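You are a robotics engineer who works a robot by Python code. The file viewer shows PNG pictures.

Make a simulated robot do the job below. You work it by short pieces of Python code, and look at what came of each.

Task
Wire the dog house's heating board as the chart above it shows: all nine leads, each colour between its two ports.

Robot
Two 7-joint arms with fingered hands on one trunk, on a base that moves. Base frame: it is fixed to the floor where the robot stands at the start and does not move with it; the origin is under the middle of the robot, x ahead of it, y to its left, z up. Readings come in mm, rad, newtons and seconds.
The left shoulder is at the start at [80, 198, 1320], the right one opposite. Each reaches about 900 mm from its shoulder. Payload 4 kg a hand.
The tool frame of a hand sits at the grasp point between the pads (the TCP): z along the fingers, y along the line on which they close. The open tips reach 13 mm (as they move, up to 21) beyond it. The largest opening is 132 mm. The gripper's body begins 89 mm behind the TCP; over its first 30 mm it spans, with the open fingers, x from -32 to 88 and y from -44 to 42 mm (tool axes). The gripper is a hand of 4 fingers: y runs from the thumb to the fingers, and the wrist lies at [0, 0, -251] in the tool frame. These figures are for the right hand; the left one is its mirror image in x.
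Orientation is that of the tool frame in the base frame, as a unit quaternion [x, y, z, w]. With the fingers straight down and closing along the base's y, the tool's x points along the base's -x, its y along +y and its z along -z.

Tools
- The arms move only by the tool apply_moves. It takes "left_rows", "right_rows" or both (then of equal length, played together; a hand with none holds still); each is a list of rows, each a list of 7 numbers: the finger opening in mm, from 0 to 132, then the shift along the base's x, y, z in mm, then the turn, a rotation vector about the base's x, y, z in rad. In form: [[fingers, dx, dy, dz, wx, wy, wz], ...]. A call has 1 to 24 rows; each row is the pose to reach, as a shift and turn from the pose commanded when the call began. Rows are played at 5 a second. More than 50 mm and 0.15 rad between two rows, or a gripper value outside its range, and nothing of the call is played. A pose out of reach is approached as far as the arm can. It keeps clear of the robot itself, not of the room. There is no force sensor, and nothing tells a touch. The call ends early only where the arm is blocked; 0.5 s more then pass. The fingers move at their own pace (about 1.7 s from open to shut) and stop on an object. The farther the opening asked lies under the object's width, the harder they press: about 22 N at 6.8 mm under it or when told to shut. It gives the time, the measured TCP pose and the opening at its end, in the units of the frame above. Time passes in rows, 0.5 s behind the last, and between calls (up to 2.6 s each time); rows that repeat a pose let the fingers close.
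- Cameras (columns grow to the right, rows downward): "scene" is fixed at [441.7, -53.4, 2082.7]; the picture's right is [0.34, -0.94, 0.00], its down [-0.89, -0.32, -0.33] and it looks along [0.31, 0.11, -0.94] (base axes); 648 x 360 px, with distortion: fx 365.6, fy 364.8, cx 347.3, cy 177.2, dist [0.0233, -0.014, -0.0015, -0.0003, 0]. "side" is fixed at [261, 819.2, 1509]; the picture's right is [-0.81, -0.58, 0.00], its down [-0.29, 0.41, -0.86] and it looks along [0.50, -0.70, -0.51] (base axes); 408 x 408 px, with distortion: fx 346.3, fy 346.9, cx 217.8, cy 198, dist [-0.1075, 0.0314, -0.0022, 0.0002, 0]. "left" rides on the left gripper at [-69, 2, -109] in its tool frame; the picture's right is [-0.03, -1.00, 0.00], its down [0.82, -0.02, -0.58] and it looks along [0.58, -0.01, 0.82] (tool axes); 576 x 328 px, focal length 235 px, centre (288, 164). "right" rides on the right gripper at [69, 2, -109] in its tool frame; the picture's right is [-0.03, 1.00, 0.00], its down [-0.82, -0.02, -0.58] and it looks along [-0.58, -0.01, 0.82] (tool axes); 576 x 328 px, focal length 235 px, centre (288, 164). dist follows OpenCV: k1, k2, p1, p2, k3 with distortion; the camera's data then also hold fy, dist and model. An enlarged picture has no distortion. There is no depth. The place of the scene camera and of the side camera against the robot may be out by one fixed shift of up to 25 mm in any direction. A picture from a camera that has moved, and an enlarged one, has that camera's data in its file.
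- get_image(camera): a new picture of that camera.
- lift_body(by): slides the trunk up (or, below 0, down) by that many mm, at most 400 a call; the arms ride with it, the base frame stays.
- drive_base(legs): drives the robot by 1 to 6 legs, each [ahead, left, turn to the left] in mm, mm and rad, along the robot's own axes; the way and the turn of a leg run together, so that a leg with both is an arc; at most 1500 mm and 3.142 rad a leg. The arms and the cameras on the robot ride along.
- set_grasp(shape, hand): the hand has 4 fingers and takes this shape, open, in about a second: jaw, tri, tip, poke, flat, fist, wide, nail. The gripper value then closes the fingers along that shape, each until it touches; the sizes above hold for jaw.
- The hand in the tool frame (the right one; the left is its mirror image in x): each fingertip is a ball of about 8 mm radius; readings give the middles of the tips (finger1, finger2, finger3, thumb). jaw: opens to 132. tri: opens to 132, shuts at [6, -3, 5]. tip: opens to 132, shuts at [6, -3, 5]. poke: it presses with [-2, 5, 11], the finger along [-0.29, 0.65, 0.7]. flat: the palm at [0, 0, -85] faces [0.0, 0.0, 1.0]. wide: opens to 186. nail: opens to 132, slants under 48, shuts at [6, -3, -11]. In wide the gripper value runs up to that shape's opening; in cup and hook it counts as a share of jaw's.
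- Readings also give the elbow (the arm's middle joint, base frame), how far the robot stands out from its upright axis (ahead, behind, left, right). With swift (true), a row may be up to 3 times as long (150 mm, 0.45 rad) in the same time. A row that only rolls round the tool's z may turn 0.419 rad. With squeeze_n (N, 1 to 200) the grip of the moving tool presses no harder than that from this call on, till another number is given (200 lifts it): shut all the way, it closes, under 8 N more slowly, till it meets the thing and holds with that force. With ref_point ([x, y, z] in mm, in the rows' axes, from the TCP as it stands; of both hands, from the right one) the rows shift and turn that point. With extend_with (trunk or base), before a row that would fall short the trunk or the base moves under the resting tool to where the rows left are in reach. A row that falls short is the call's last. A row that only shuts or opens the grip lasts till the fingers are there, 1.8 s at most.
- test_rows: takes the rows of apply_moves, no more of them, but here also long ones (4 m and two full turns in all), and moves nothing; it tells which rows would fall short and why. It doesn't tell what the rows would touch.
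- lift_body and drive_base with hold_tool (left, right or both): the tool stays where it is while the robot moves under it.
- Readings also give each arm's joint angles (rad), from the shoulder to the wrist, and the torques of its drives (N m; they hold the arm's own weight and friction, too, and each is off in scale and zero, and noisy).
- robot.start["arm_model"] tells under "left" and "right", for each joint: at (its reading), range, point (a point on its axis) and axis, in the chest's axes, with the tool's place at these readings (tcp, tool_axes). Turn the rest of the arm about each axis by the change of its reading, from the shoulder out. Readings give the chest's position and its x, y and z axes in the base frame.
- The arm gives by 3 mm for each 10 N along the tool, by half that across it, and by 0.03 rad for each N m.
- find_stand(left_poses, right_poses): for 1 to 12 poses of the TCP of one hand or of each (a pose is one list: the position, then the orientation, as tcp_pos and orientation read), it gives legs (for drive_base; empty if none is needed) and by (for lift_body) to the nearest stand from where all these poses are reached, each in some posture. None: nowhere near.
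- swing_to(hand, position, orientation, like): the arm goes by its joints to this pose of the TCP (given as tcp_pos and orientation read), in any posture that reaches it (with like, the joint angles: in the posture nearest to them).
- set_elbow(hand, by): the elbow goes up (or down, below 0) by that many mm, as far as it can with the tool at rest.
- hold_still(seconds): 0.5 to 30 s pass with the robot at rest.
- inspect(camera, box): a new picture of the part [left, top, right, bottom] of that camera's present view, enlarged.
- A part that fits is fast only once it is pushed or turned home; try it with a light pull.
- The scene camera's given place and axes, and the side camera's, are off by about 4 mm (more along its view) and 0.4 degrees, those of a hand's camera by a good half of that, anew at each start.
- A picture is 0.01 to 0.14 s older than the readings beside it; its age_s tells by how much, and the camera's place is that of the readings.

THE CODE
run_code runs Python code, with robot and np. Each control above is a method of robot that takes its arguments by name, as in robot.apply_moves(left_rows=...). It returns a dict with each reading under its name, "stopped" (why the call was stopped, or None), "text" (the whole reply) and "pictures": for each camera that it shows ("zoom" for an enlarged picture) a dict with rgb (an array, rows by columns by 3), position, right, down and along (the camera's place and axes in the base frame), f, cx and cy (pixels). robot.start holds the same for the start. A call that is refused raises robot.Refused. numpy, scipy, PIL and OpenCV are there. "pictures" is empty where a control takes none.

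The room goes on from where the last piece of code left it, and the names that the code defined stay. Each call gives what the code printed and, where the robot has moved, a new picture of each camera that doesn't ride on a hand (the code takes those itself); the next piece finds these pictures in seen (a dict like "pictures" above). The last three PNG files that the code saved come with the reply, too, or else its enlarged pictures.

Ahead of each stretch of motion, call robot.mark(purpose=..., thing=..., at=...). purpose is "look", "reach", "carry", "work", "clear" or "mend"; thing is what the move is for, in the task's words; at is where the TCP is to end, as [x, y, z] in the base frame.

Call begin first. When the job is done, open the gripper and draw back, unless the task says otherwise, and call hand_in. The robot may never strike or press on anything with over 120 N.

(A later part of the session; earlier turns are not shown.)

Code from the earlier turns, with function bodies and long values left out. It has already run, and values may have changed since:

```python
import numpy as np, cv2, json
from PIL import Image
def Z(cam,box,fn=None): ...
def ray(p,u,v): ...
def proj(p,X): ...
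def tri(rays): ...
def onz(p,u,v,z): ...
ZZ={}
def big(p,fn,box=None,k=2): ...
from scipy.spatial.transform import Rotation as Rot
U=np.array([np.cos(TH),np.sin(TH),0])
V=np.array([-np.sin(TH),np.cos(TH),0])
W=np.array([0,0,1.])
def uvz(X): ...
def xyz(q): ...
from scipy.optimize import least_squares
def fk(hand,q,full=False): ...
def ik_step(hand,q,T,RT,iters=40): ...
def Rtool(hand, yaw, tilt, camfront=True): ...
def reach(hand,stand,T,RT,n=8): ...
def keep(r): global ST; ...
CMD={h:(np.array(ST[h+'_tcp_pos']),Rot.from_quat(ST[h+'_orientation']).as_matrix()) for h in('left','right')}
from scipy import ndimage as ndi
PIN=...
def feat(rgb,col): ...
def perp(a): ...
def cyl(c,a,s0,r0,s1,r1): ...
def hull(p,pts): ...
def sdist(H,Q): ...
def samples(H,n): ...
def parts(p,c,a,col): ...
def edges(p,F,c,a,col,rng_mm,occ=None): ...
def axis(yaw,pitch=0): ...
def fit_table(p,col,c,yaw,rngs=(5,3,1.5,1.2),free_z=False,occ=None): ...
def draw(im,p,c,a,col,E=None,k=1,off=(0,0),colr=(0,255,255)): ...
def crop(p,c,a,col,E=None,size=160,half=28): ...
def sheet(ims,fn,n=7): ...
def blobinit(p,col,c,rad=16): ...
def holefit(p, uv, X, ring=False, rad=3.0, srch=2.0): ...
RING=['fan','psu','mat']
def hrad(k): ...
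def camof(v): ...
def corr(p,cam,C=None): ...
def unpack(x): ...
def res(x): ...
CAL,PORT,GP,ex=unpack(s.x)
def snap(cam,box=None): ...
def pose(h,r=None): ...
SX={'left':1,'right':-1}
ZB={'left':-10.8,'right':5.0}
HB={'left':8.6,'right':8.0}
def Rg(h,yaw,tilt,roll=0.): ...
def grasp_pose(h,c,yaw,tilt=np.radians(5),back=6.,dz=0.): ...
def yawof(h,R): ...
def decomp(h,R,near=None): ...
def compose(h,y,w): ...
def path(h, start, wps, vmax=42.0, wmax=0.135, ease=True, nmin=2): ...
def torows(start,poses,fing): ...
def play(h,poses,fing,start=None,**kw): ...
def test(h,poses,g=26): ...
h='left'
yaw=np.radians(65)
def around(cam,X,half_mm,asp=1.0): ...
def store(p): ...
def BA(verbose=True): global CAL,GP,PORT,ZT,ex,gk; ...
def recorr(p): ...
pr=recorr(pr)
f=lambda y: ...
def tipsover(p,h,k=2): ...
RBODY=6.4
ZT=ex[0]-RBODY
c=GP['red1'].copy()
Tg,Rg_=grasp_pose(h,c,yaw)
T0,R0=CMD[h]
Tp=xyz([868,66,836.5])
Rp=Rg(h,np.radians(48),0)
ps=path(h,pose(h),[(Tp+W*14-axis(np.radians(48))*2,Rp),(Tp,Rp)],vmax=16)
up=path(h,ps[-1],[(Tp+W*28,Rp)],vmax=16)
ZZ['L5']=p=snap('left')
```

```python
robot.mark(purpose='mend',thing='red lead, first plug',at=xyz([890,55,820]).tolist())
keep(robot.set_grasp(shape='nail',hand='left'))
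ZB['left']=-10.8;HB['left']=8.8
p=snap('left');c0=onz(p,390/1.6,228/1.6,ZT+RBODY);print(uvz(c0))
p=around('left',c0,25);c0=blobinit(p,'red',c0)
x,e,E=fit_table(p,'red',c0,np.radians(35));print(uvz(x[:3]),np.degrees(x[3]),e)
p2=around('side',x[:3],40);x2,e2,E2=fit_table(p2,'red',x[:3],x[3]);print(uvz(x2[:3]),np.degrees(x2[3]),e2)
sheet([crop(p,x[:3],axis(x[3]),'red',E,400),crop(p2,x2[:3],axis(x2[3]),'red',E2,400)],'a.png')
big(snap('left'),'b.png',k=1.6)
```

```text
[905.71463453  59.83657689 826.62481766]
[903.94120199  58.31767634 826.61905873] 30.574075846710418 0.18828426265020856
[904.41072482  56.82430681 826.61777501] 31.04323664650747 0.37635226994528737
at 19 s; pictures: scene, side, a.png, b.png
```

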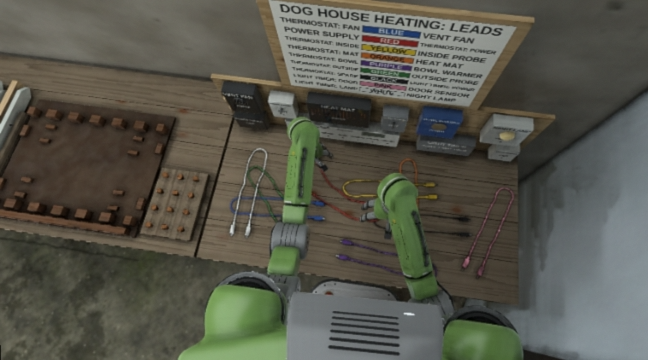

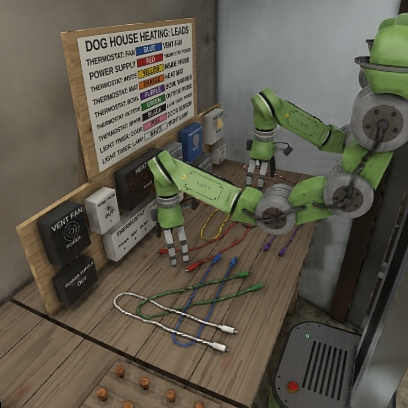

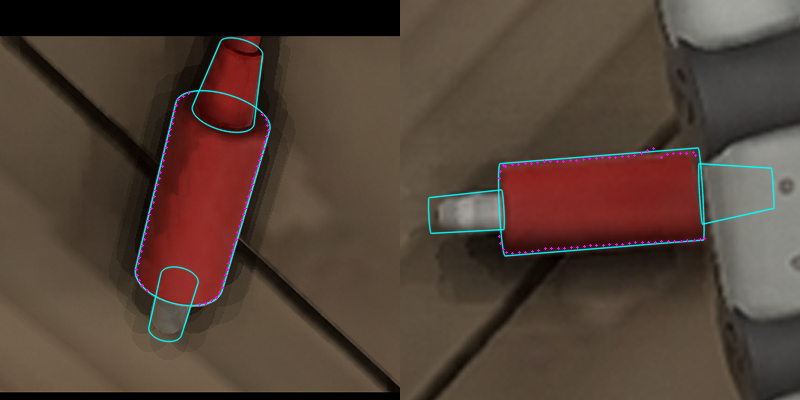

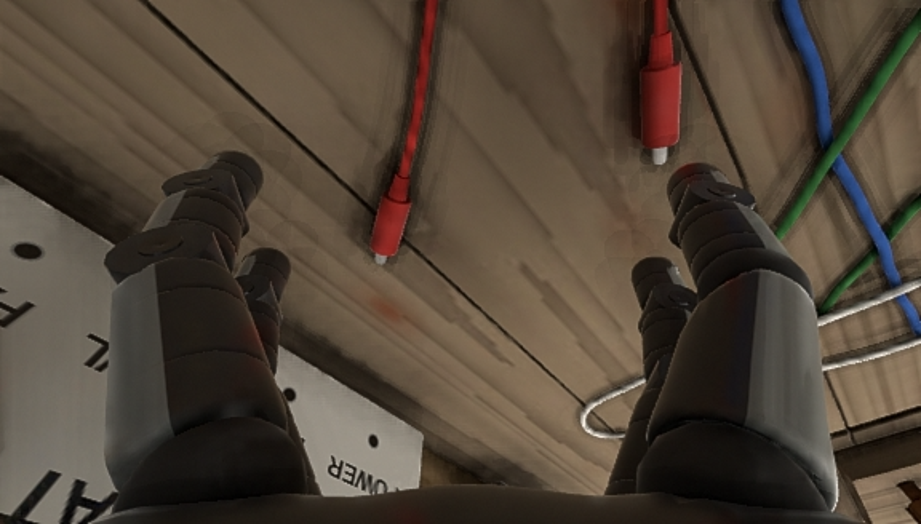

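```python
c=(x[:3]+x2[:3])/2;yaw=(x[3]+x2[3])/2
Tg,Rg_=grasp_pose(h,c,yaw,tilt=0,back=5,dz=-0.5)
robot.mark(purpose='reach',thing='red lead, first plug',at=Tg.tolist())
ps=path(h,pose(h),[(Tg+W*24,Rg_)],vmax=6,wmax=0.05,nmin=7);ps+=path(h,ps[-1],[(Tg,Rg_)],vmax=10)
play(h,ps,23)
print(ST['left_fingertips'],ST['left_joint torques'])
Image.fromarray(tipsover(around('side',pose(h)[0],40),h)).save('a.png')
Image.fromarray(tipsover(snap('left',[200,100,380,230]),h,1.6)).save('b.png')
```

```text
t 21.3 left [884.8  45.1 818. ] err [ 0.4 -0.7  0.3] [-0.32  0.53  0.02] grip 22.9 q [ 0.01  0.32  0.44  0.97  0.75 -2.15 -0.29] chest [ 307. -153. 1316.]
[[-18.6, 20.1, -10.7], [18.5, 19.3, -10.7], [18.5, -19.0, -10.8], [-18.6, -19.6, -10.7]] [-1.55, 13.64, 12.12, 6.87, -0.31, 0.03, -0.1]
at 21 s; pictures: scene, side, a.png, b.png
```

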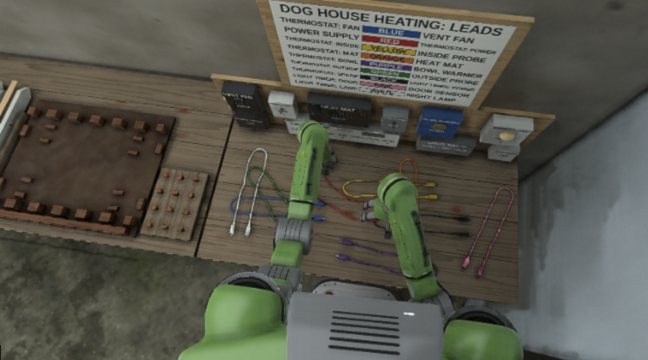

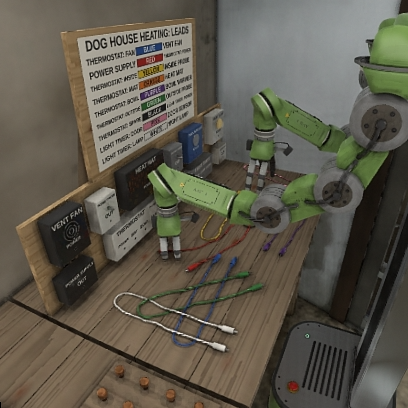

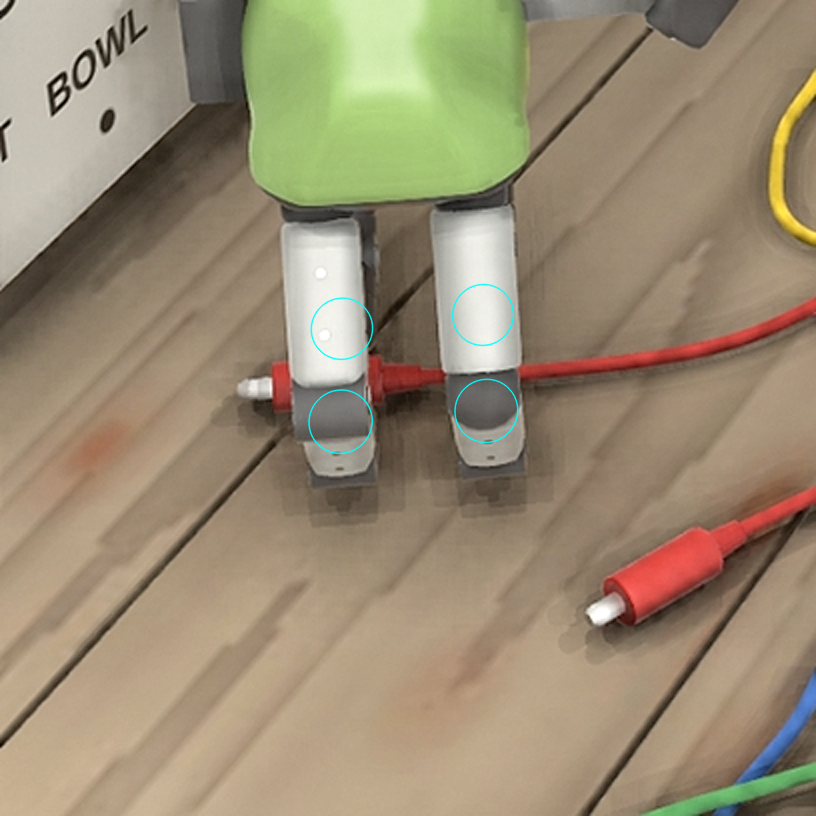

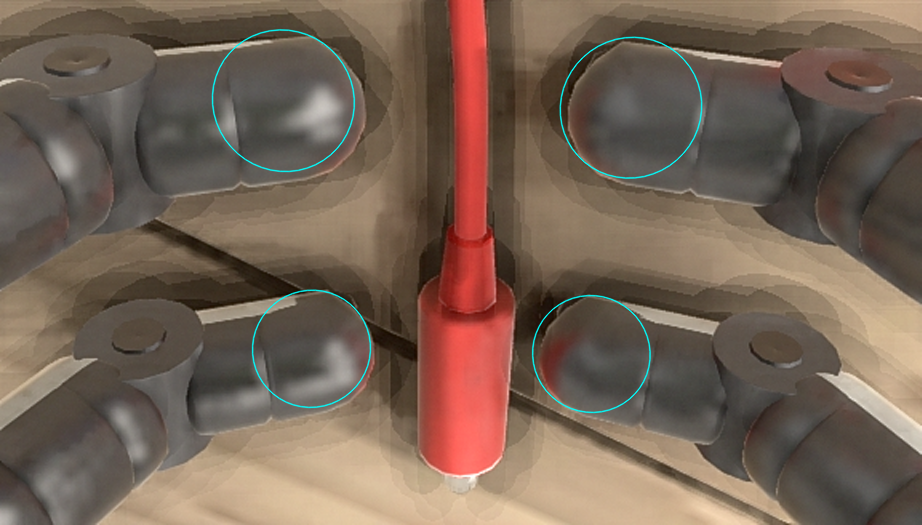

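```python
T0,R0=CMD[h]
play(h,[(T0-W*2.5,R0)],23,start=CMD[h])
print(ST['left_fingertips'],ST['left_joint torques'])
Image.fromarray(tipsover(snap('left',[200,100,380,230]),h,1.6)).save('b.png')
```

```text
t 21.8 left [883.5  45.6 817.2] err [-0.9 -0.2  2. ] [-0.08  0.45 -0.19] grip 23.1 q [ 0.01  0.32  0.44  0.97  0.74 -2.14 -0.3 ] chest [ 306. -154. 1316.]
[[-18.6, 20.1, -10.7], [18.5, 19.3, -10.7], [18.5, -19.0, -10.8], [-18.6, -19.6, -10.7]] [-1.62, 13.01, 10.25, 5.36, -0.17, 0.08, -0.13]
at 22 s; pictures: scene, side, b.png
```

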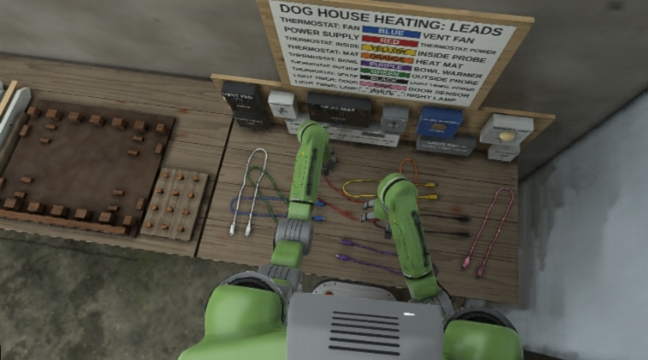

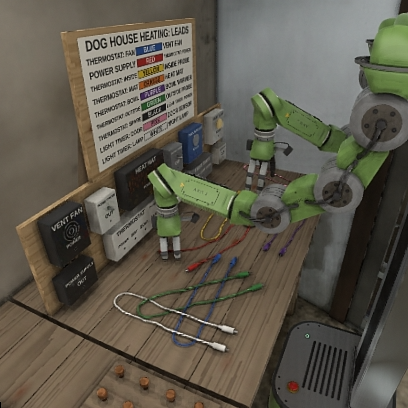

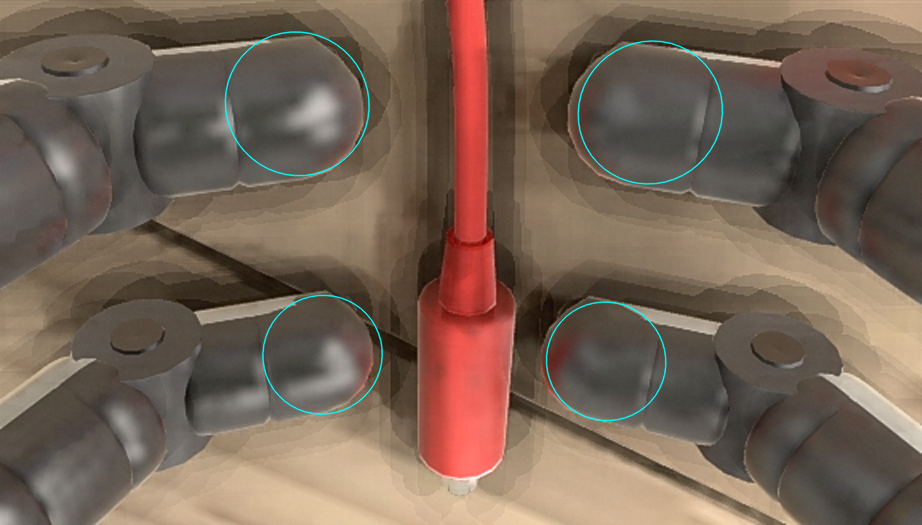

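```python
T0,R0=CMD[h]
play(h,[(T0,R0)],0,start=CMD[h],squeeze_n=5)
print(ST['left_fingertips'],ST['left_joint torques'])
Image.fromarray(tipsover(snap('left',[200,100,380,230]),h,1.6)).save('b.png')
Image.fromarray(tipsover(around('side',pose(h)[0],40),h)).save('a.png')
```

```text
t 22.5 left [883.8  45.6 817. ] err [-0.6 -0.2  1.8] [-0.08  0.45 -0.19] grip 11.8 q [ 0.01  0.32  0.44  0.97  0.74 -2.14 -0.3 ] chest [ 306. -153. 1316.]
[[-17.8, 12.3, -11.4], [17.8, 13.1, -11.5], [18.7, -12.7, -10.7], [-18.5, -12.8, -10.8]] [-1.76, 11.86, 10.47, 5.83, -0.14, 0.01, -0.1]
at 22 s; pictures: scene, side, b.png, a.png
```

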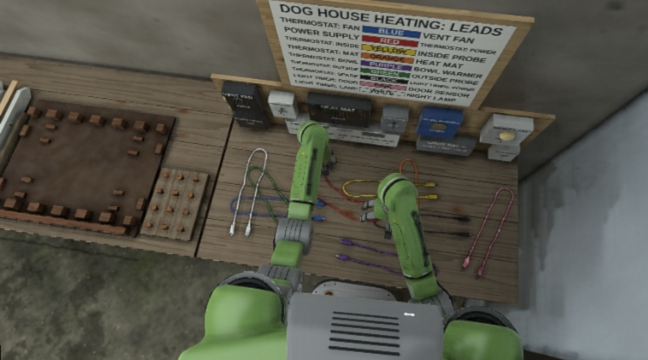

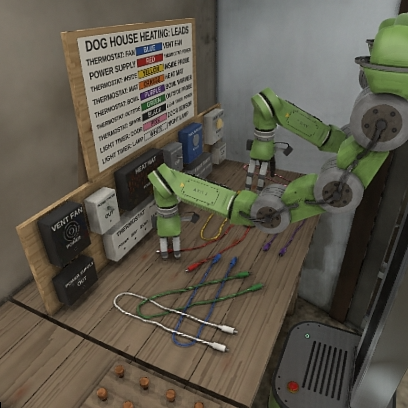

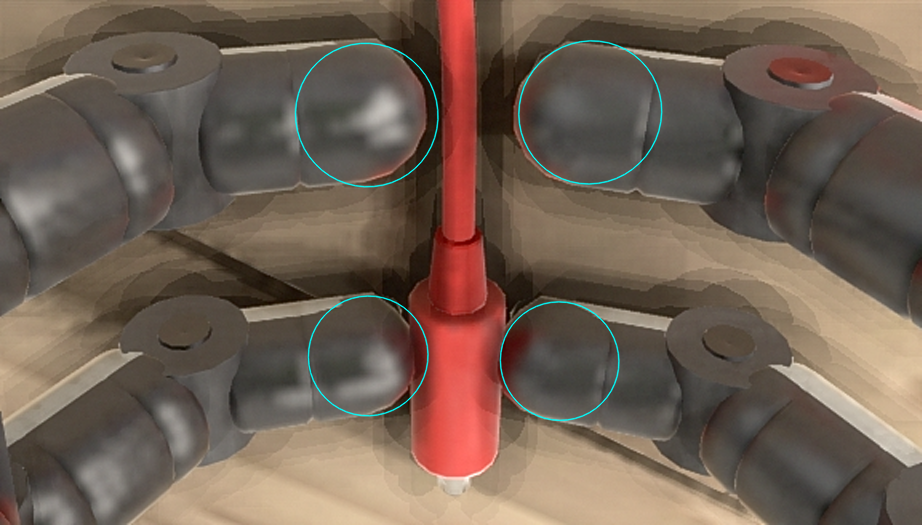

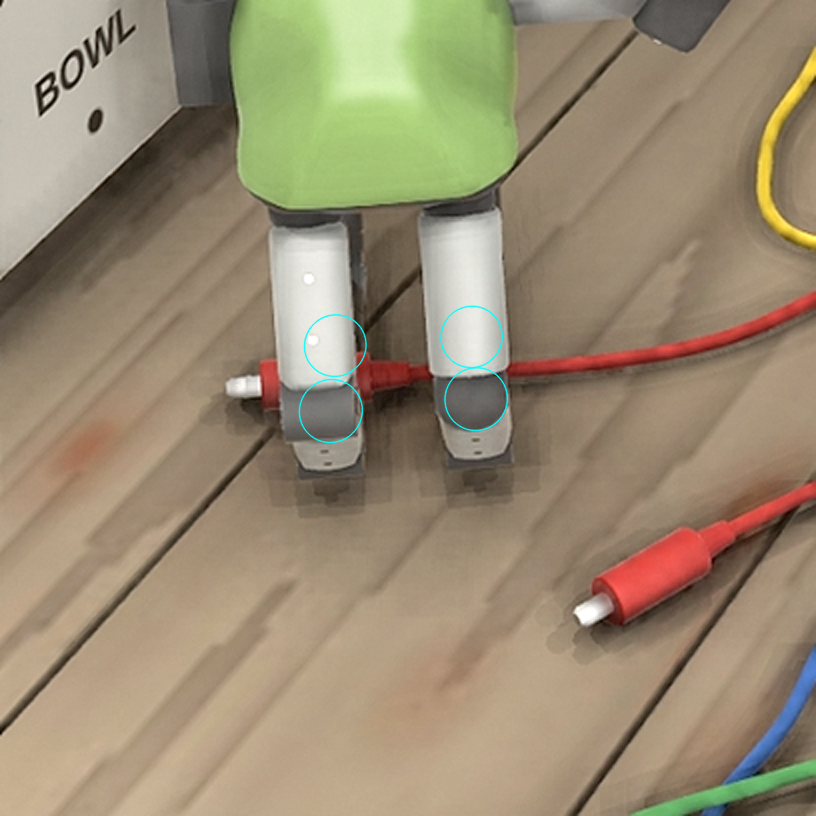

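```python
robot.mark(purpose='carry',thing='red lead to THERMOSTAT: POWER',at=(PORT['t_power']-U*38).tolist())
T0,R0=CMD[h]
play(h,[(T0+W*z,R0) for z in (5,13,21,29,37)],0,start=CMD[h])
print(ST['left_fingertips'],ST['left_joint torques'])
Image.fromarray(tipsover(around('side',pose(h)[0],40),h)).save('a.png')
Image.fromarray(tipsover(snap('left',[200,100,380,230]),h,1.6)).save('b.png')
```

```text
t 23.9 left [884.7  44.8 851.7] err [ 0.3 -1.  -0.5] [-0.08  0.45 -0.19] grip 2.2 q [ 0.01  0.28  0.54  0.98  0.84 -2.29 -0.2 ] chest [ 307. -153. 1316.]
[[-17.7, 5.6, -10.2], [18.0, 12.9, -11.1], [18.5, -11.7, -12.2], [-19.5, -8.9, -10.0]] [-1.64, 14.72, 11.88, 6.44, -0.23, -0.04, -0.09]
at 24 s; pictures: scene, side, a.png, b.png
```

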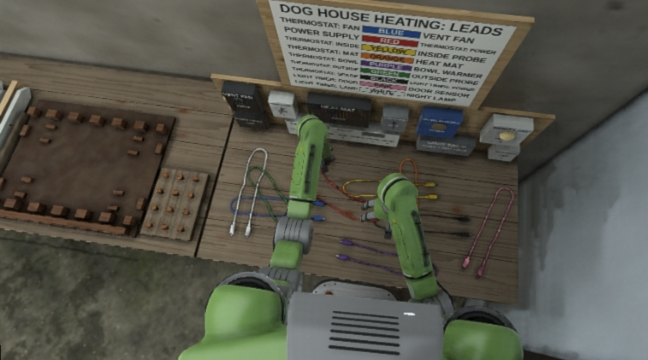

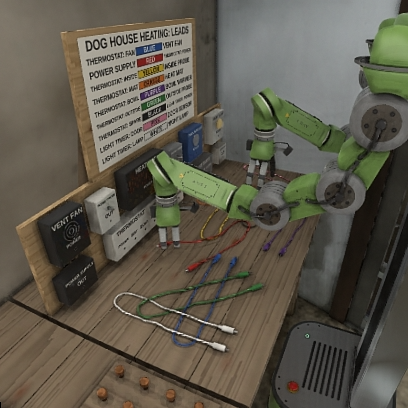

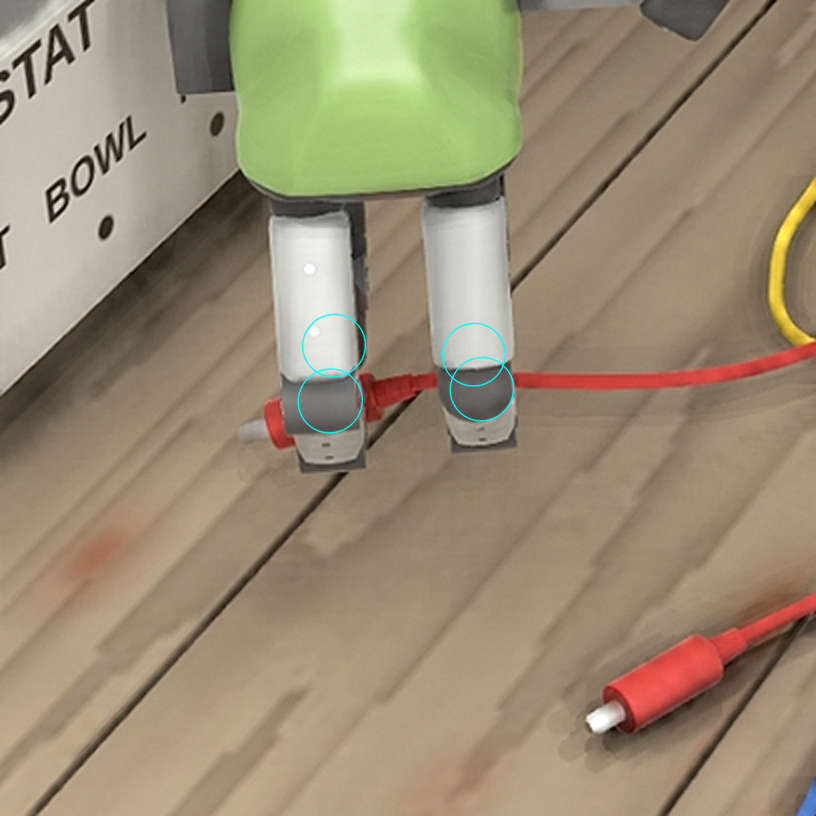

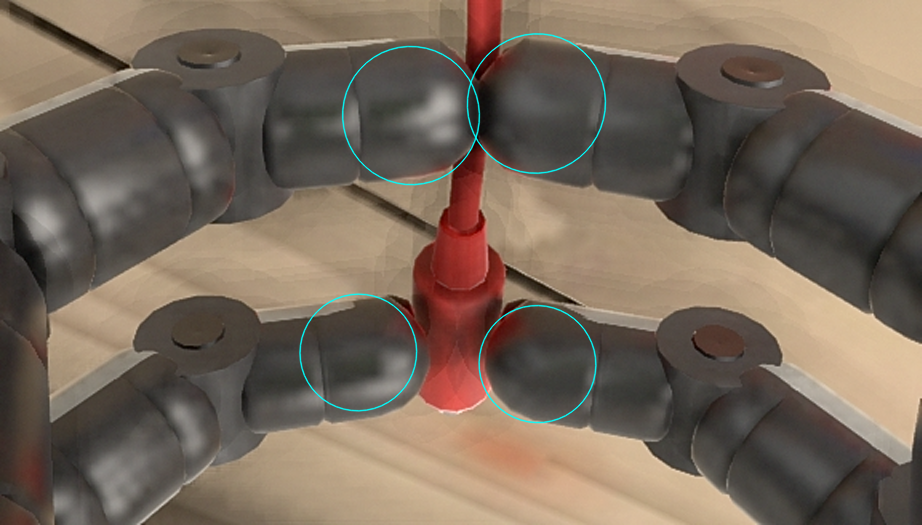

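```python
def bright(p,k=2,top=170.):
    im=(np.clip(p['rgb']/top,0,1)**0.8*255).astype(np.uint8);return cv2.resize(im,None,fx=k,fy=k,interpolation=cv2.INTER_CUBIC)
T,R=pose(h);g=T+R@[18,0,-6]
pL=around('left',g,22);pD=around('side',g,25);pS=around('scene',g,25)
Image.fromarray(bright(pL)).save('a.png');Image.fromarray(bright(pD)).save('b.png');Image.fromarray(bright(pS,1.5)).save('c.png')
```

```text
at 24 s; pictures: a.png, b.png, c.png
```

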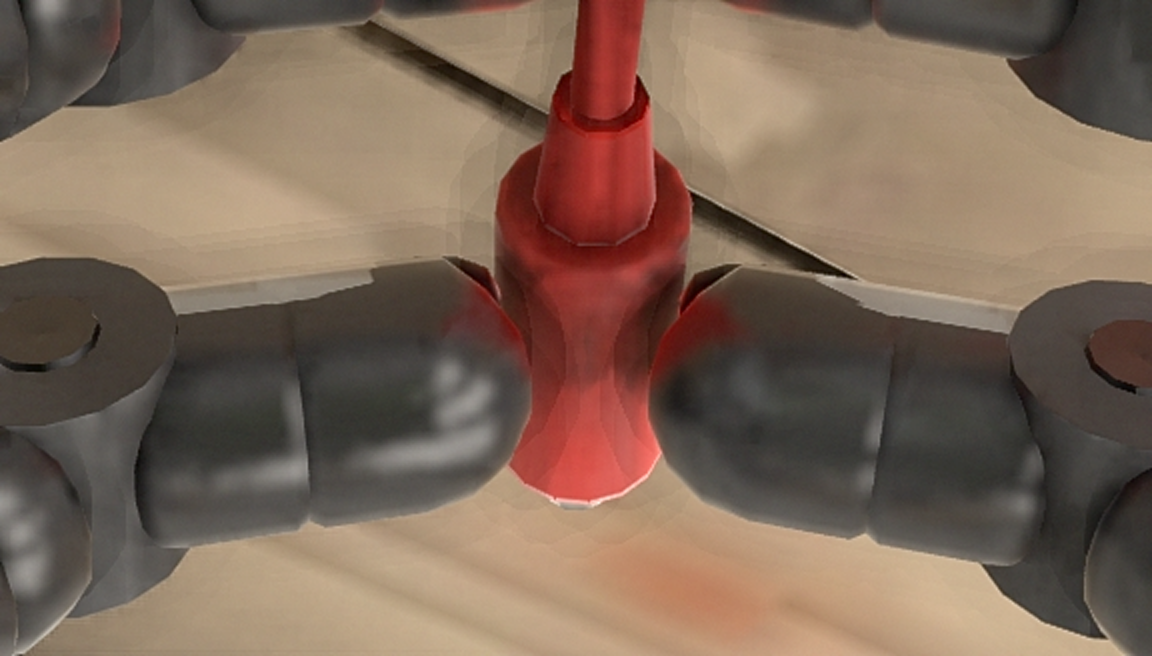

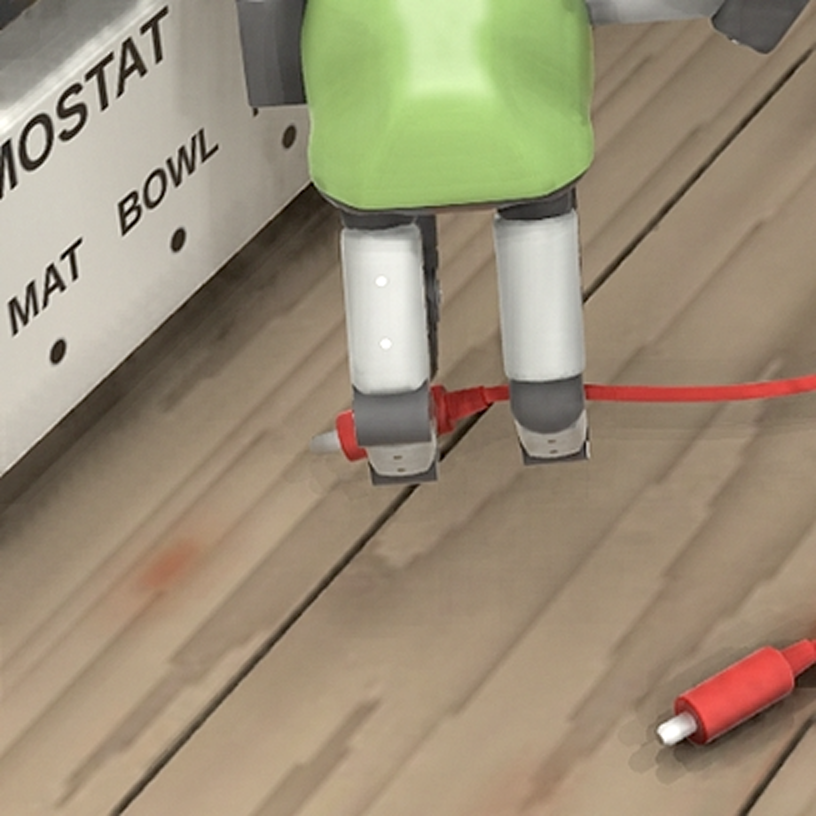

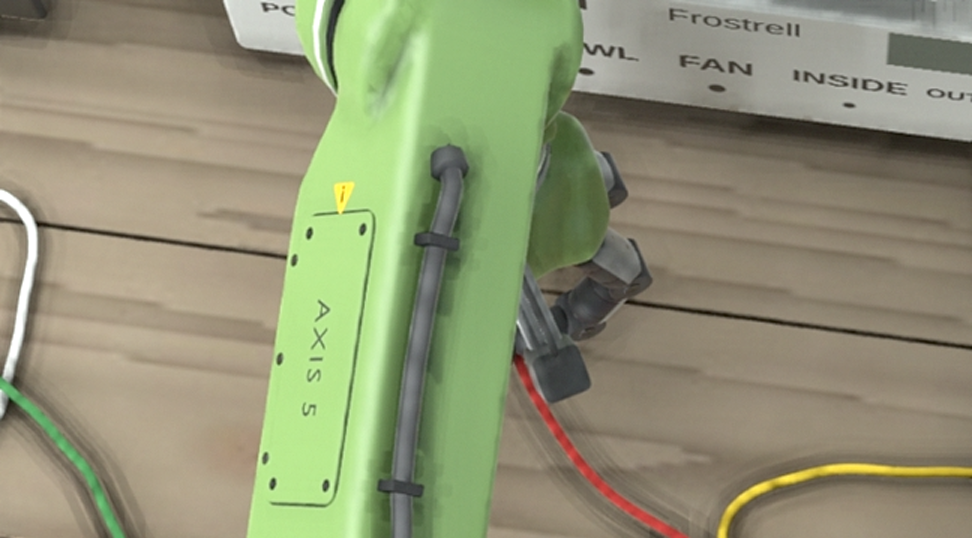

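```python
RBODY=6.25;LB=27.5;LBOOT=9.8;RB0,RB1=2.9,3.85
for k_ in PIN:
    if PIN[k_][0]==10:PIN[k_]=(9.3,2.75)
def parts(p,c,a,col):
    lp,rp=PIN[col]
    return hull(p,cyl(c,a,-LB/2,RBODY,LB/2,RBODY)),hull(p,cyl(c,a,-LB/2-LBOOT,RB0,-LB/2,RB1)),hull(p,cyl(c,a,LB/2,rp,LB/2+lp,rp*.9))
def edges2(p,F,c,a,col,rng_mm):
    Hb,Hboot,Hpin=parts(p,c,a,col);Hc=hull(p,cyl(c,a,-LB/2-LBOOT-15,3.2,-LB/2-LBOOT,2.1))
    k=p['f']/((c-p['position'])@p['along']);ts=np.linspace(-rng_mm*k,rng_mm*k,61);out=[];h_,w_=F.shape
    for idx,H,n,others in((0,Hb,110,(Hboot,Hpin)),(1,Hboot,40,(Hb,Hc))):
        P,N=samples(H,n);ok=np.ones(n,bool)
        for O in others: ok&=sdist(O,P)>0.6*k
        for pp,nn in zip(P[ok],N[ok]):
            Q=pp+ts[:,None]*nn
            if Q[:,0].min()<1 or Q[:,1].min()<1 or Q[:,0].max()>w_-2 or Q[:,1].max()>h_-2: continue
            v=ndi.map_coordinates(F,[Q[:,1],Q[:,0]],order=1)
            g=-ndi.gaussian_filter1d(v,max(1,0.2*k/(ts[1]-ts[0])),order=1,mode='nearest');j=np.argmax(g)
            if j in(0,60):continue
            lo,hi=max(0,j-4),min(61,j+5);wt=np.clip(g[lo:hi]-0.5*g[j],0,None)
            if wt.sum()<=0:continue
            out.append((*(pp+nn*(ts[lo:hi]@wt/wt.sum())),idx,g[j]))
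    out=np.array(out).reshape(-1,4)
    if len(out): out=out[out[:,3]>0.3*np.percentile(out[:,3],80)]
    return out[:,:3],k
def fit_multi(pics,col,x0,rngs=(2.5,1.5,1.0,0.8),pts=(),prior=None,verbose=True):
    # x: centre, yaw, pitch.  pts: (picture, s along the axis, u, v) clicked points
    Fs=[feat(p['rgb'],col) for p in pics];x=np.array(x0,float)
    for rg in rngs:
        Es=[edges2(p,F,x[:3],axis(x[3],x[4]),col,rg) for p,F in zip(pics,Fs)]
        def f(y):
            a=axis(y[3],y[4]);r=[]
            for p,(E,k) in zip(pics,Es):
                Hs=parts(p,y[:3],a,col)
                for i in(0,1):
                    d=sdist(Hs[i],E[E[:,2]==i,:2])/k
                    sc=0.12*rg+0.1
                    r+=list(np.where(d<0,-sc*np.sqrt(np.log1p((d/sc)**2)),2*sc*np.sqrt(np.log1p((d/(2*sc))**2))))
            for p,s_,u_,v_ in pts:
                X=y[:3]+a*s_;r+=list(3*(proj(p,X)[0]-(u_,v_))*((X-p['position'])@p['along'])/p['f'])
            if prior is not None:r+=list(prior(y))
            r+=list((y-x0)*[.02,.02,.02,.3,.3])
            return np.array(r)
        s=least_squares(f,x,x_scale=[1,1,1,.05,.05]);x=s.x
    return x,[E[:,:2] for E,k in Es]
def show(pics,x,Es,col,fn='a.png',size=480,half=26):
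    sheet([crop(dict(p,rgb=bright(p,1,200.)),x[:3],axis(x[3],x[4]),col,E,size,half) for p,E in zip(pics,Es)],fn)
def intool(h,x,P=None):
    T,R=P or pose(h);a=R.T@axis(x[3],x[4]);a[0]*=SX[h];c=R.T@(x[:3]-T);c[0]*=SX[h]
    return c.round(1),np.degrees([np.arctan2(a[1],a[0]),np.arcsin(a[2])]).round(1)
B=tri([ray(pL,601/2,100/2),ray(pD,486/2,395/2)]);Rr=tri([ray(pL,595/2,205/2),ray(pD,440/2,410/2)]);print(B,Rr)
a=axis(yaw,np.radians(-18));x0=np.r_[Rr[0]+a*LB/2,yaw,np.radians(-18)]
x,Es=fit_multi([pL,pD],'red',x0,pts=[(pD,LB/2+9.3,312/2,444/2)]);print(uvz(x[:3]),np.degrees(x[3:]),intool(h,x))
show([pL,pD],x,Es,'red')
```

```text
(array([854.76326211, 223.10660326, 859.52513194]), [np.float64(0.4968575007465115), np.float64(0.49685750074669205)]) (array([863.45843688, 230.73297301, 855.21184615]), [np.float64(0.047946308252122566), np.float64(0.047946308251756865)])
[902.19620828  55.91748886 852.5417303 ] [ 29.37385099 -14.72401707] (array([20.7, -0.6, -1. ]), array([ 1.3, 14.3]))
at 24 s; pictures: a.png
```

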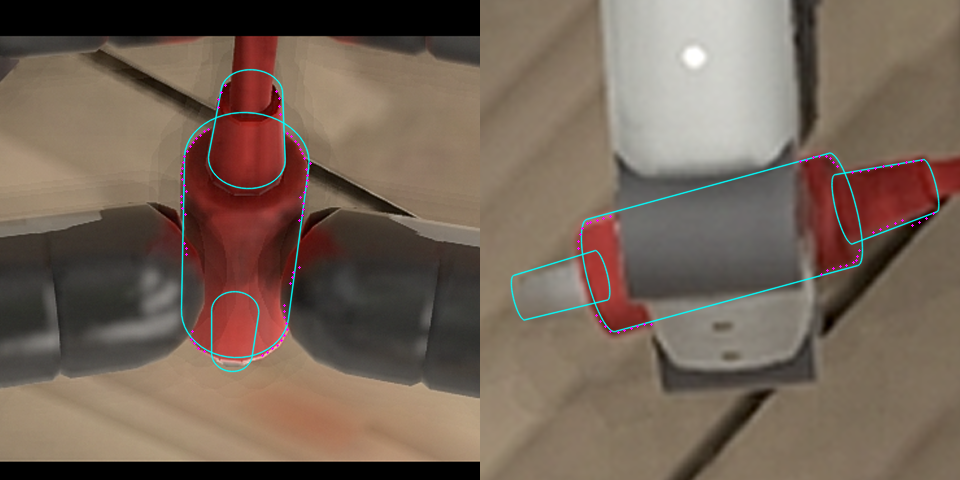

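```python
NY=-ex[2]
def aim(h,x,port,stand,roll=0.,P=None,pitch=0.,off=(0,0)):
    # hand pose that puts the plug (pose x now) on the port's axis, its front face `stand` mm from the panel
    T,R=P or CMD[h]
    Q=Rot.from_rotvec(axis(NY)*roll).as_matrix()@Rot.from_rotvec(W*(NY-x[3])).as_matrix()@Rot.from_rotvec(np.cross(axis(x[3]),W)*(pitch-x[4])).as_matrix()
    cn=port-axis(NY,pitch)*(stand+LB/2)+V*off[0]+W*off[1]
    return cn+Q@(T-x[:3]),Q@R
Tn,Rn=aim(h,x,PORT['t_power'],9.3+13)
robot.mark(purpose='carry',thing='red lead to THERMOSTAT: POWER',at=(Tn+U*22).tolist())
ps=path(h,CMD[h],[(Tn-U*14+W*2-V*12,Rn),(Tn,Rn)],vmax=25,wmax=0.1);print(len(ps));test(h,ps+[(Tn+U*25,Rn)],0)
def moved(x,P0_,P1_):
    Q=P1_[1]@P0_[1].T;a=uvz(Q@axis(x[3],x[4]));return np.r_[P1_[0]+Q@(x[:3]-P0_[0]),np.arctan2(a[1],a[0]),np.arcsin(a[2])]
Pold=CMD[h];play(h,ps,0,start=CMD[h]);xp=moved(x,Pold,CMD[h])
print(ST['left_fingertips'])
pL=around('left',xp[:3]+U*10,30);pD=around('side',xp[:3],25)
show([pL,pD],xp,[None,None],'red',half=40)
big(snap('left'),'b.png',k=1.6)
```

```text
8
every row is in reach
left fingertips at the last pose, as now bent (base frame): [[892.0, 316.0, 865.0], [927.0, 318.0, 875.0], [921.0, 341.0, 876.0], [887.0, 330.0, 865.0]]
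t 26.0 left [932.9 133.8 860. ] err [ 0.2 -0.2  0.2] [-0.07  0.2  -0.39] grip 2.2 q [ 0.19  0.31  0.4   1.14  0.69 -1.96 -1.09] chest [ 307. -153. 1316.]
[[-17.7, 5.6, -10.2], [18.0, 12.9, -11.1], [18.5, -11.7, -12.2], [-19.5, -8.9, -10.0]]
at 27 s; pictures: scene, side, a.png, b.png
```

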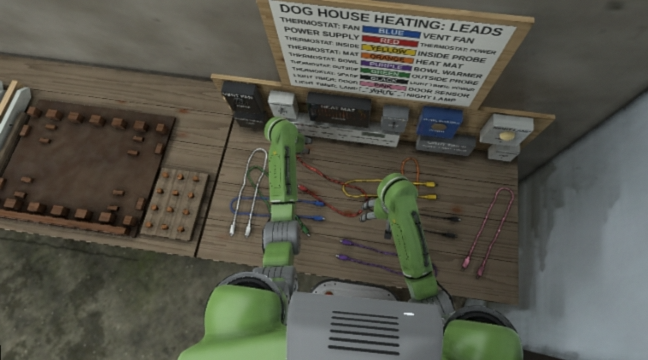

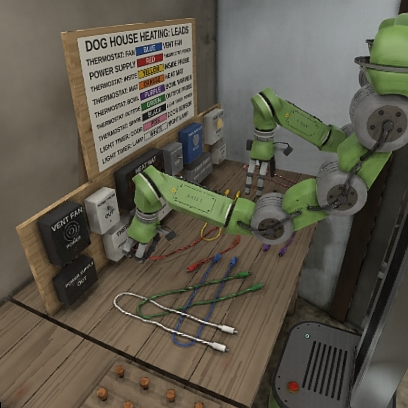

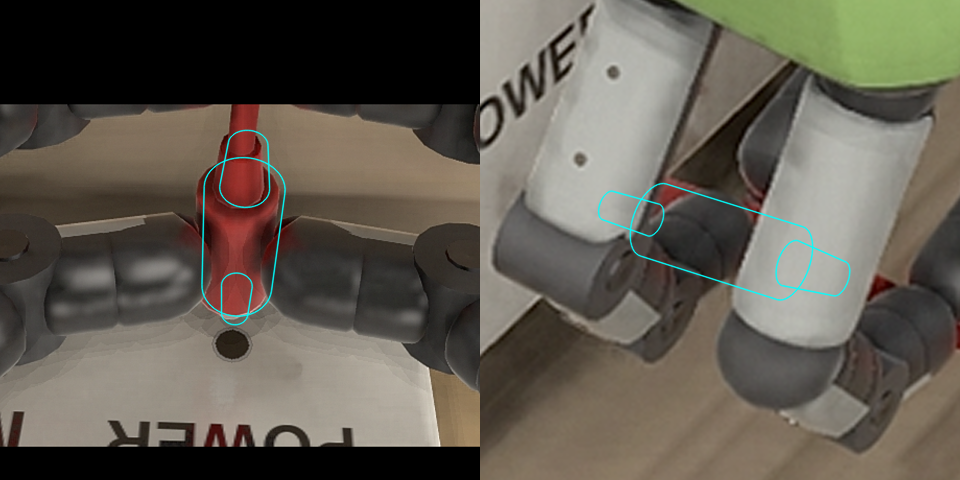

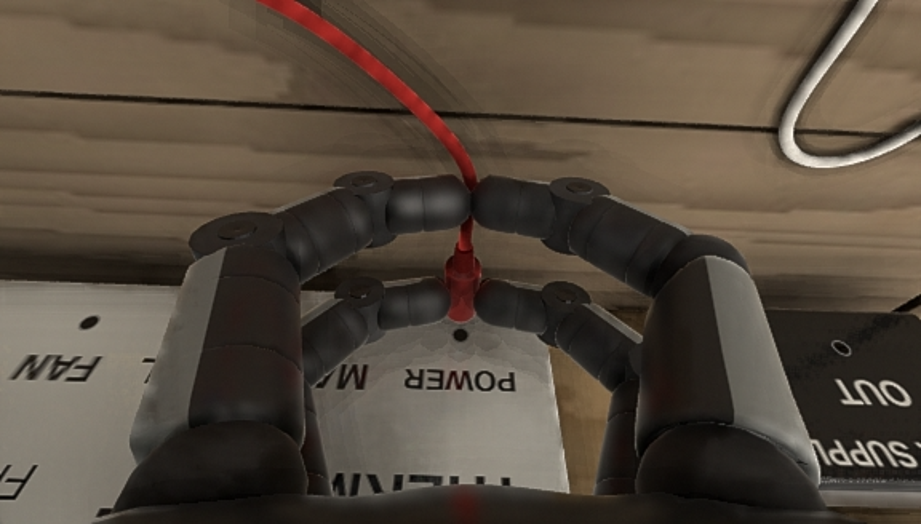

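```python
BEV=0.8
def body(c,a,L=None,R_=None,b=None):
    L=L or LB;R_=R_ or RBODY;b=BEV if b is None else b
    return np.vstack([cyl(c,a,-L/2,R_-b,L/2,R_-b),cyl(c,a,-L/2+b,R_,L/2-b,R_),cyl(c,a,-L/2+.3*b,R_-.3*b,L/2-.3*b,R_-.3*b)])
def parts(p,c,a,col):
    lp,rp=PIN[col]
    return hull(p,body(c,a)),hull(p,cyl(c,a,-LB/2-LBOOT,RB0,-LB/2,RB1)),hull(p,cyl(c,a,LB/2,rp,LB/2+lp,rp*.9))
ims=[]
for pic,c0_,y0 in ((pr,GP['red1'],np.radians(65)),(p,c,yaw)):
    xx,Es=fit_multi([pic],'red',np.r_[c0_,y0,0],prior=lambda y:[(y[2]-826.4)*10,y[4]*300])
    E,k=edges2(pic,feat(pic['rgb'],'red'),xx[:3],axis(xx[3]),'red',1.0);E0=E[E[:,2]==0,:2]
    f=lambda y:sdist(hull(pic,body(np.r_[y[:2],826.4],axis(y[2]),y[3],y[4],y[5])),E0)/k
    s=least_squares(f,np.r_[xx[:2],xx[3],27.5,6.25,.8],loss='soft_l1',f_scale=.15);print(s.x[3:],np.std(s.fun))
    ims.append(crop(dict(pic,rgb=bright(pic,1,200.)),xx[:3],axis(xx[3]),'red',E[:,:2],560,20))
sheet(ims,'a.png')
HO=[];ims=[]
for k in('t_power','t_fan','psu'):
    q=around('left',PORT[k],12);uv,sc=holefit(q,proj(q,PORT[k])[0],PORT[k],k in RING,hrad(k),4);HO.append((k,q,uv))
    o,d=ray(q,*uv);print(k,sc,uvz(o+d*((PORT[k]-o)@U)/(d@U)-PORT[k]).round(2))
    im=bright(q,1);cv2.drawMarker(im,tuple(np.int32(uv)),(255,0,255),cv2.MARKER_CROSS,8);ims.append(im)
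sheet(ims,'b.png',2)
```

```text
[27.49673487  6.14803683  0.19031761] 0.042332139208886496
[27.81886753  6.22493922  0.29267458] 0.10573578983111126
t_power 105.688156 [ 0.    0.05 -0.61]
t_fan 182.72412 [ 0.   -1.52 -0.7 ]
psu 121.73413 [ 0.    0.07 -0.73]
at 27 s; pictures: a.png, b.png
```

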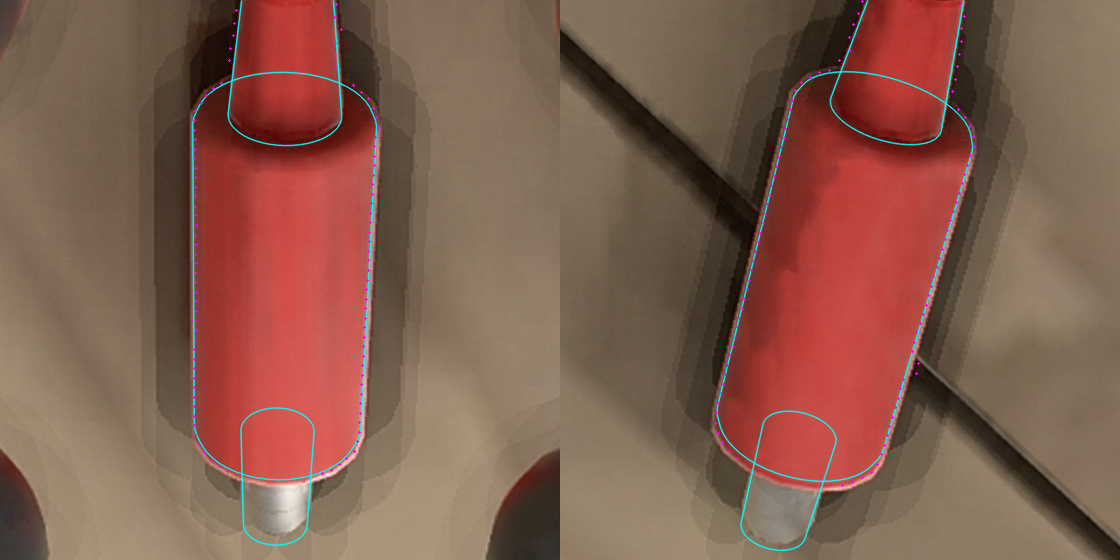

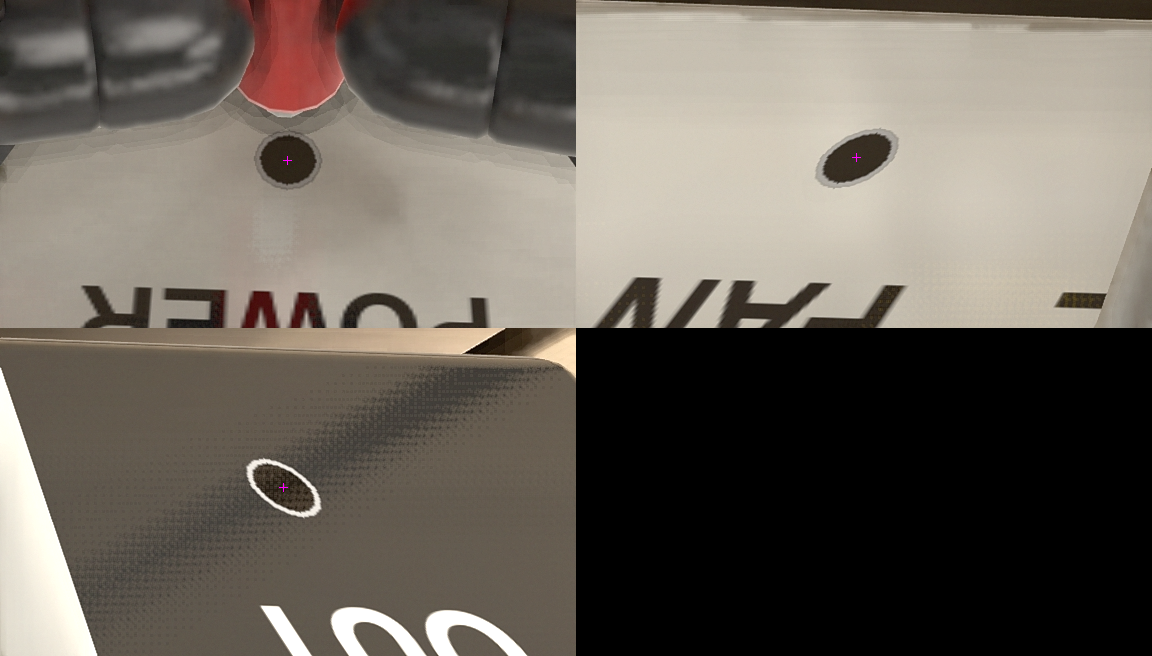

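```python
RBODY=6.2;LB=27.65;BEV=0.25;RB0,RB1=3.0,3.9
def adj(p,d):
    q=dict(p);Q=Rot.from_rotvec(d[3:]).as_matrix();q['position']=p['position']+d[:3]
    for n in('right','down','along'):q[n]=Q@p[n]
    return q
def pnp(HO,main):
    def f(d):
        r=[]
        for k,q,uv in HO:
            q2=adj(q,d);r+=list((proj(q2,PORT[k])[0]-uv)*((PORT[k]-q2['position'])@q2['along'])/q2['f']/(0.08 if k==main else 0.3))
        return np.r_[r,d[:3]/1.2,d[3:]/0.004]
    s=least_squares(f,np.zeros(6),x_scale=[1,1,1,.005,.005,.005]);return s.x,s.fun[:-6]
dcam,rs=pnp(HO,'t_power');print(uvz(dcam[:3]).round(2),np.degrees(uvz(dcam[3:])).round(2),rs.round(1))
pL=around('left',xp[:3],20);pLc=adj(pL,dcam)
def tipoff(x,port,col):
    t=x[:3]+axis(x[3],x[4])*(LB/2+PIN[col][0]);return uvz(t-port).round(2)
for dz in(0,3,-3):
    x0=xp.copy();d_=xp[:3]-pLc['position'];x0[:3]+=dz*d_/np.linalg.norm(d_)
    x,Es=fit_multi([pLc],'red',x0);print(uvz(x[:3]).round(2),np.degrees(x[3:]).round(1),intool(h,x,CMD[h]),tipoff(x,PORT['t_power'],'red'))
show([pLc],x,Es,'red',size=800,half=20)
```

```text
[ 0.64 -0.73  0.11] [ 0.12 -0.05  0.21] [-0.2 -0.1  0.4  0.3  0.3  0.2]
[952.24 132.87 866.26] [ 0.3 -1.9] (array([20.5,  1.5, -1.3]), array([ 0.9, 16.6])) [-13.09  -0.82   0.17]
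[952.23 132.87 866.26] [ 0.3 -1.9] (array([20.5,  1.5, -1.3]), array([ 0.8, 16.7])) [-13.1   -0.82   0.16]
[952.16 132.87 866.32] [ 0.3 -2. ] (array([20.5,  1.5, -1.3]), array([ 0.9, 16.7])) [-13.17  -0.83   0.2 ]
at 27 s; pictures: a.png
```

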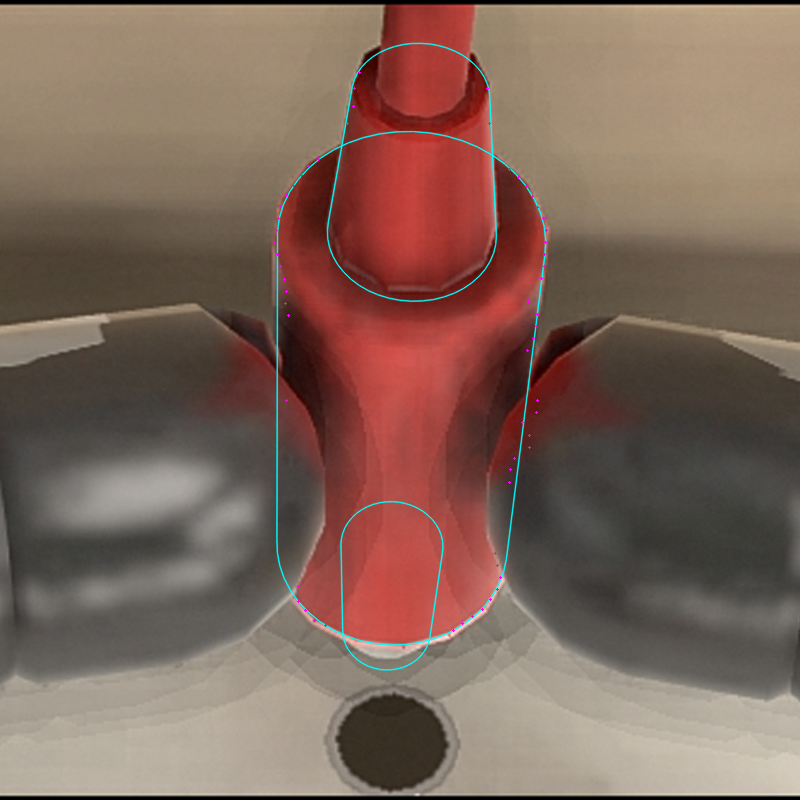

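```python
def line(h,start,stops,g=0,**kw):
    return play(h,stops,g,start=start,**kw)
P_=CMD[h];xin=x.copy()
st=[aim(h,xin,PORT['t_power'],s_,P=P_) for s_ in (17,12,9,6.5,4,2,0)]
robot.mark(purpose='work',thing='red plug into THERMOSTAT: POWER',at=st[-1][0].tolist())
tq0=np.array(ST['left_joint torques'])
play(h,st,0,start=P_);xp=moved(xin,P_,CMD[h])
print(ST['left_fingertips'],np.array(ST['left_joint torques'])-tq0)
def seeports(h,keys,main,srch=4,minsc=40):
    HO=[];full=snap(h)
    for k in keys:
        m=proj(full,PORT[k])[0]
        if not(8<m[0]<568 and 8<m[1]<320):continue
        q=around(h,PORT[k],12);uv,sc=holefit(q,proj(q,PORT[k])[0],PORT[k],k in RING,hrad(k),srch)
        o,d=ray(q,*uv);off=uvz(o+d*((PORT[k]-o)@U)/(d@U)-PORT[k])
        print(' ',k,round(sc),off[1:].round(1),end=';')
        if sc>minsc:HO.append((k,q,uv))
    d,rs=pnp(HO,main);print(' cam',uvz(d[:3]).round(1),np.degrees(uvz(d[3:])).round(2),np.abs(rs).max().round(1) if len(rs) else None)
    return d,HO
dcam,HO=seeports(h,['t_fan','psu'],None)
pLc=adj(around('left',xp[:3],20),dcam)
x,Es=fit_multi([pLc],'red',xp);print(uvz(x[:3]).round(2),np.degrees(x[3:]).round(1),intool(h,x,CMD[h]),tipoff(x,PORT['t_power'],'red'))
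show([pLc,around('side',x[:3],25)],x,Es+[None],'red',size=560,half=26)
```

```text
t 28.9 left [951.5 134.2 856.5] err [-3.8 -1.  -1.6] [-0.28  0.45 -0.31] grip 1.4 q [ 0.19  0.38  0.36  1.08  0.65 -1.87 -1.15] chest [ 304. -154. 1316.]
[[-17.7, 5.6, -10.2], [18.0, 9.0, -13.6], [17.9, -9.3, -12.8], [-18.6, -7.9, -9.9]] [-0.4   5.09  2.07  1.15  0.35  1.76 -0.03]
  t_fan 168 [ 0.9 -0.1];  psu 127 [-0.9  0.4]; cam [-0.6 -0.1  0.2] [-0.06  0.01  0.02] 0.1
[964.59 133.61 865.62] [-5.9  7.6] (array([10.9,  1.7, -4.5]), array([6.6, 9. ])) [-1.05 -2.57  3.36]
at 29 s; pictures: scene, side, a.png
```

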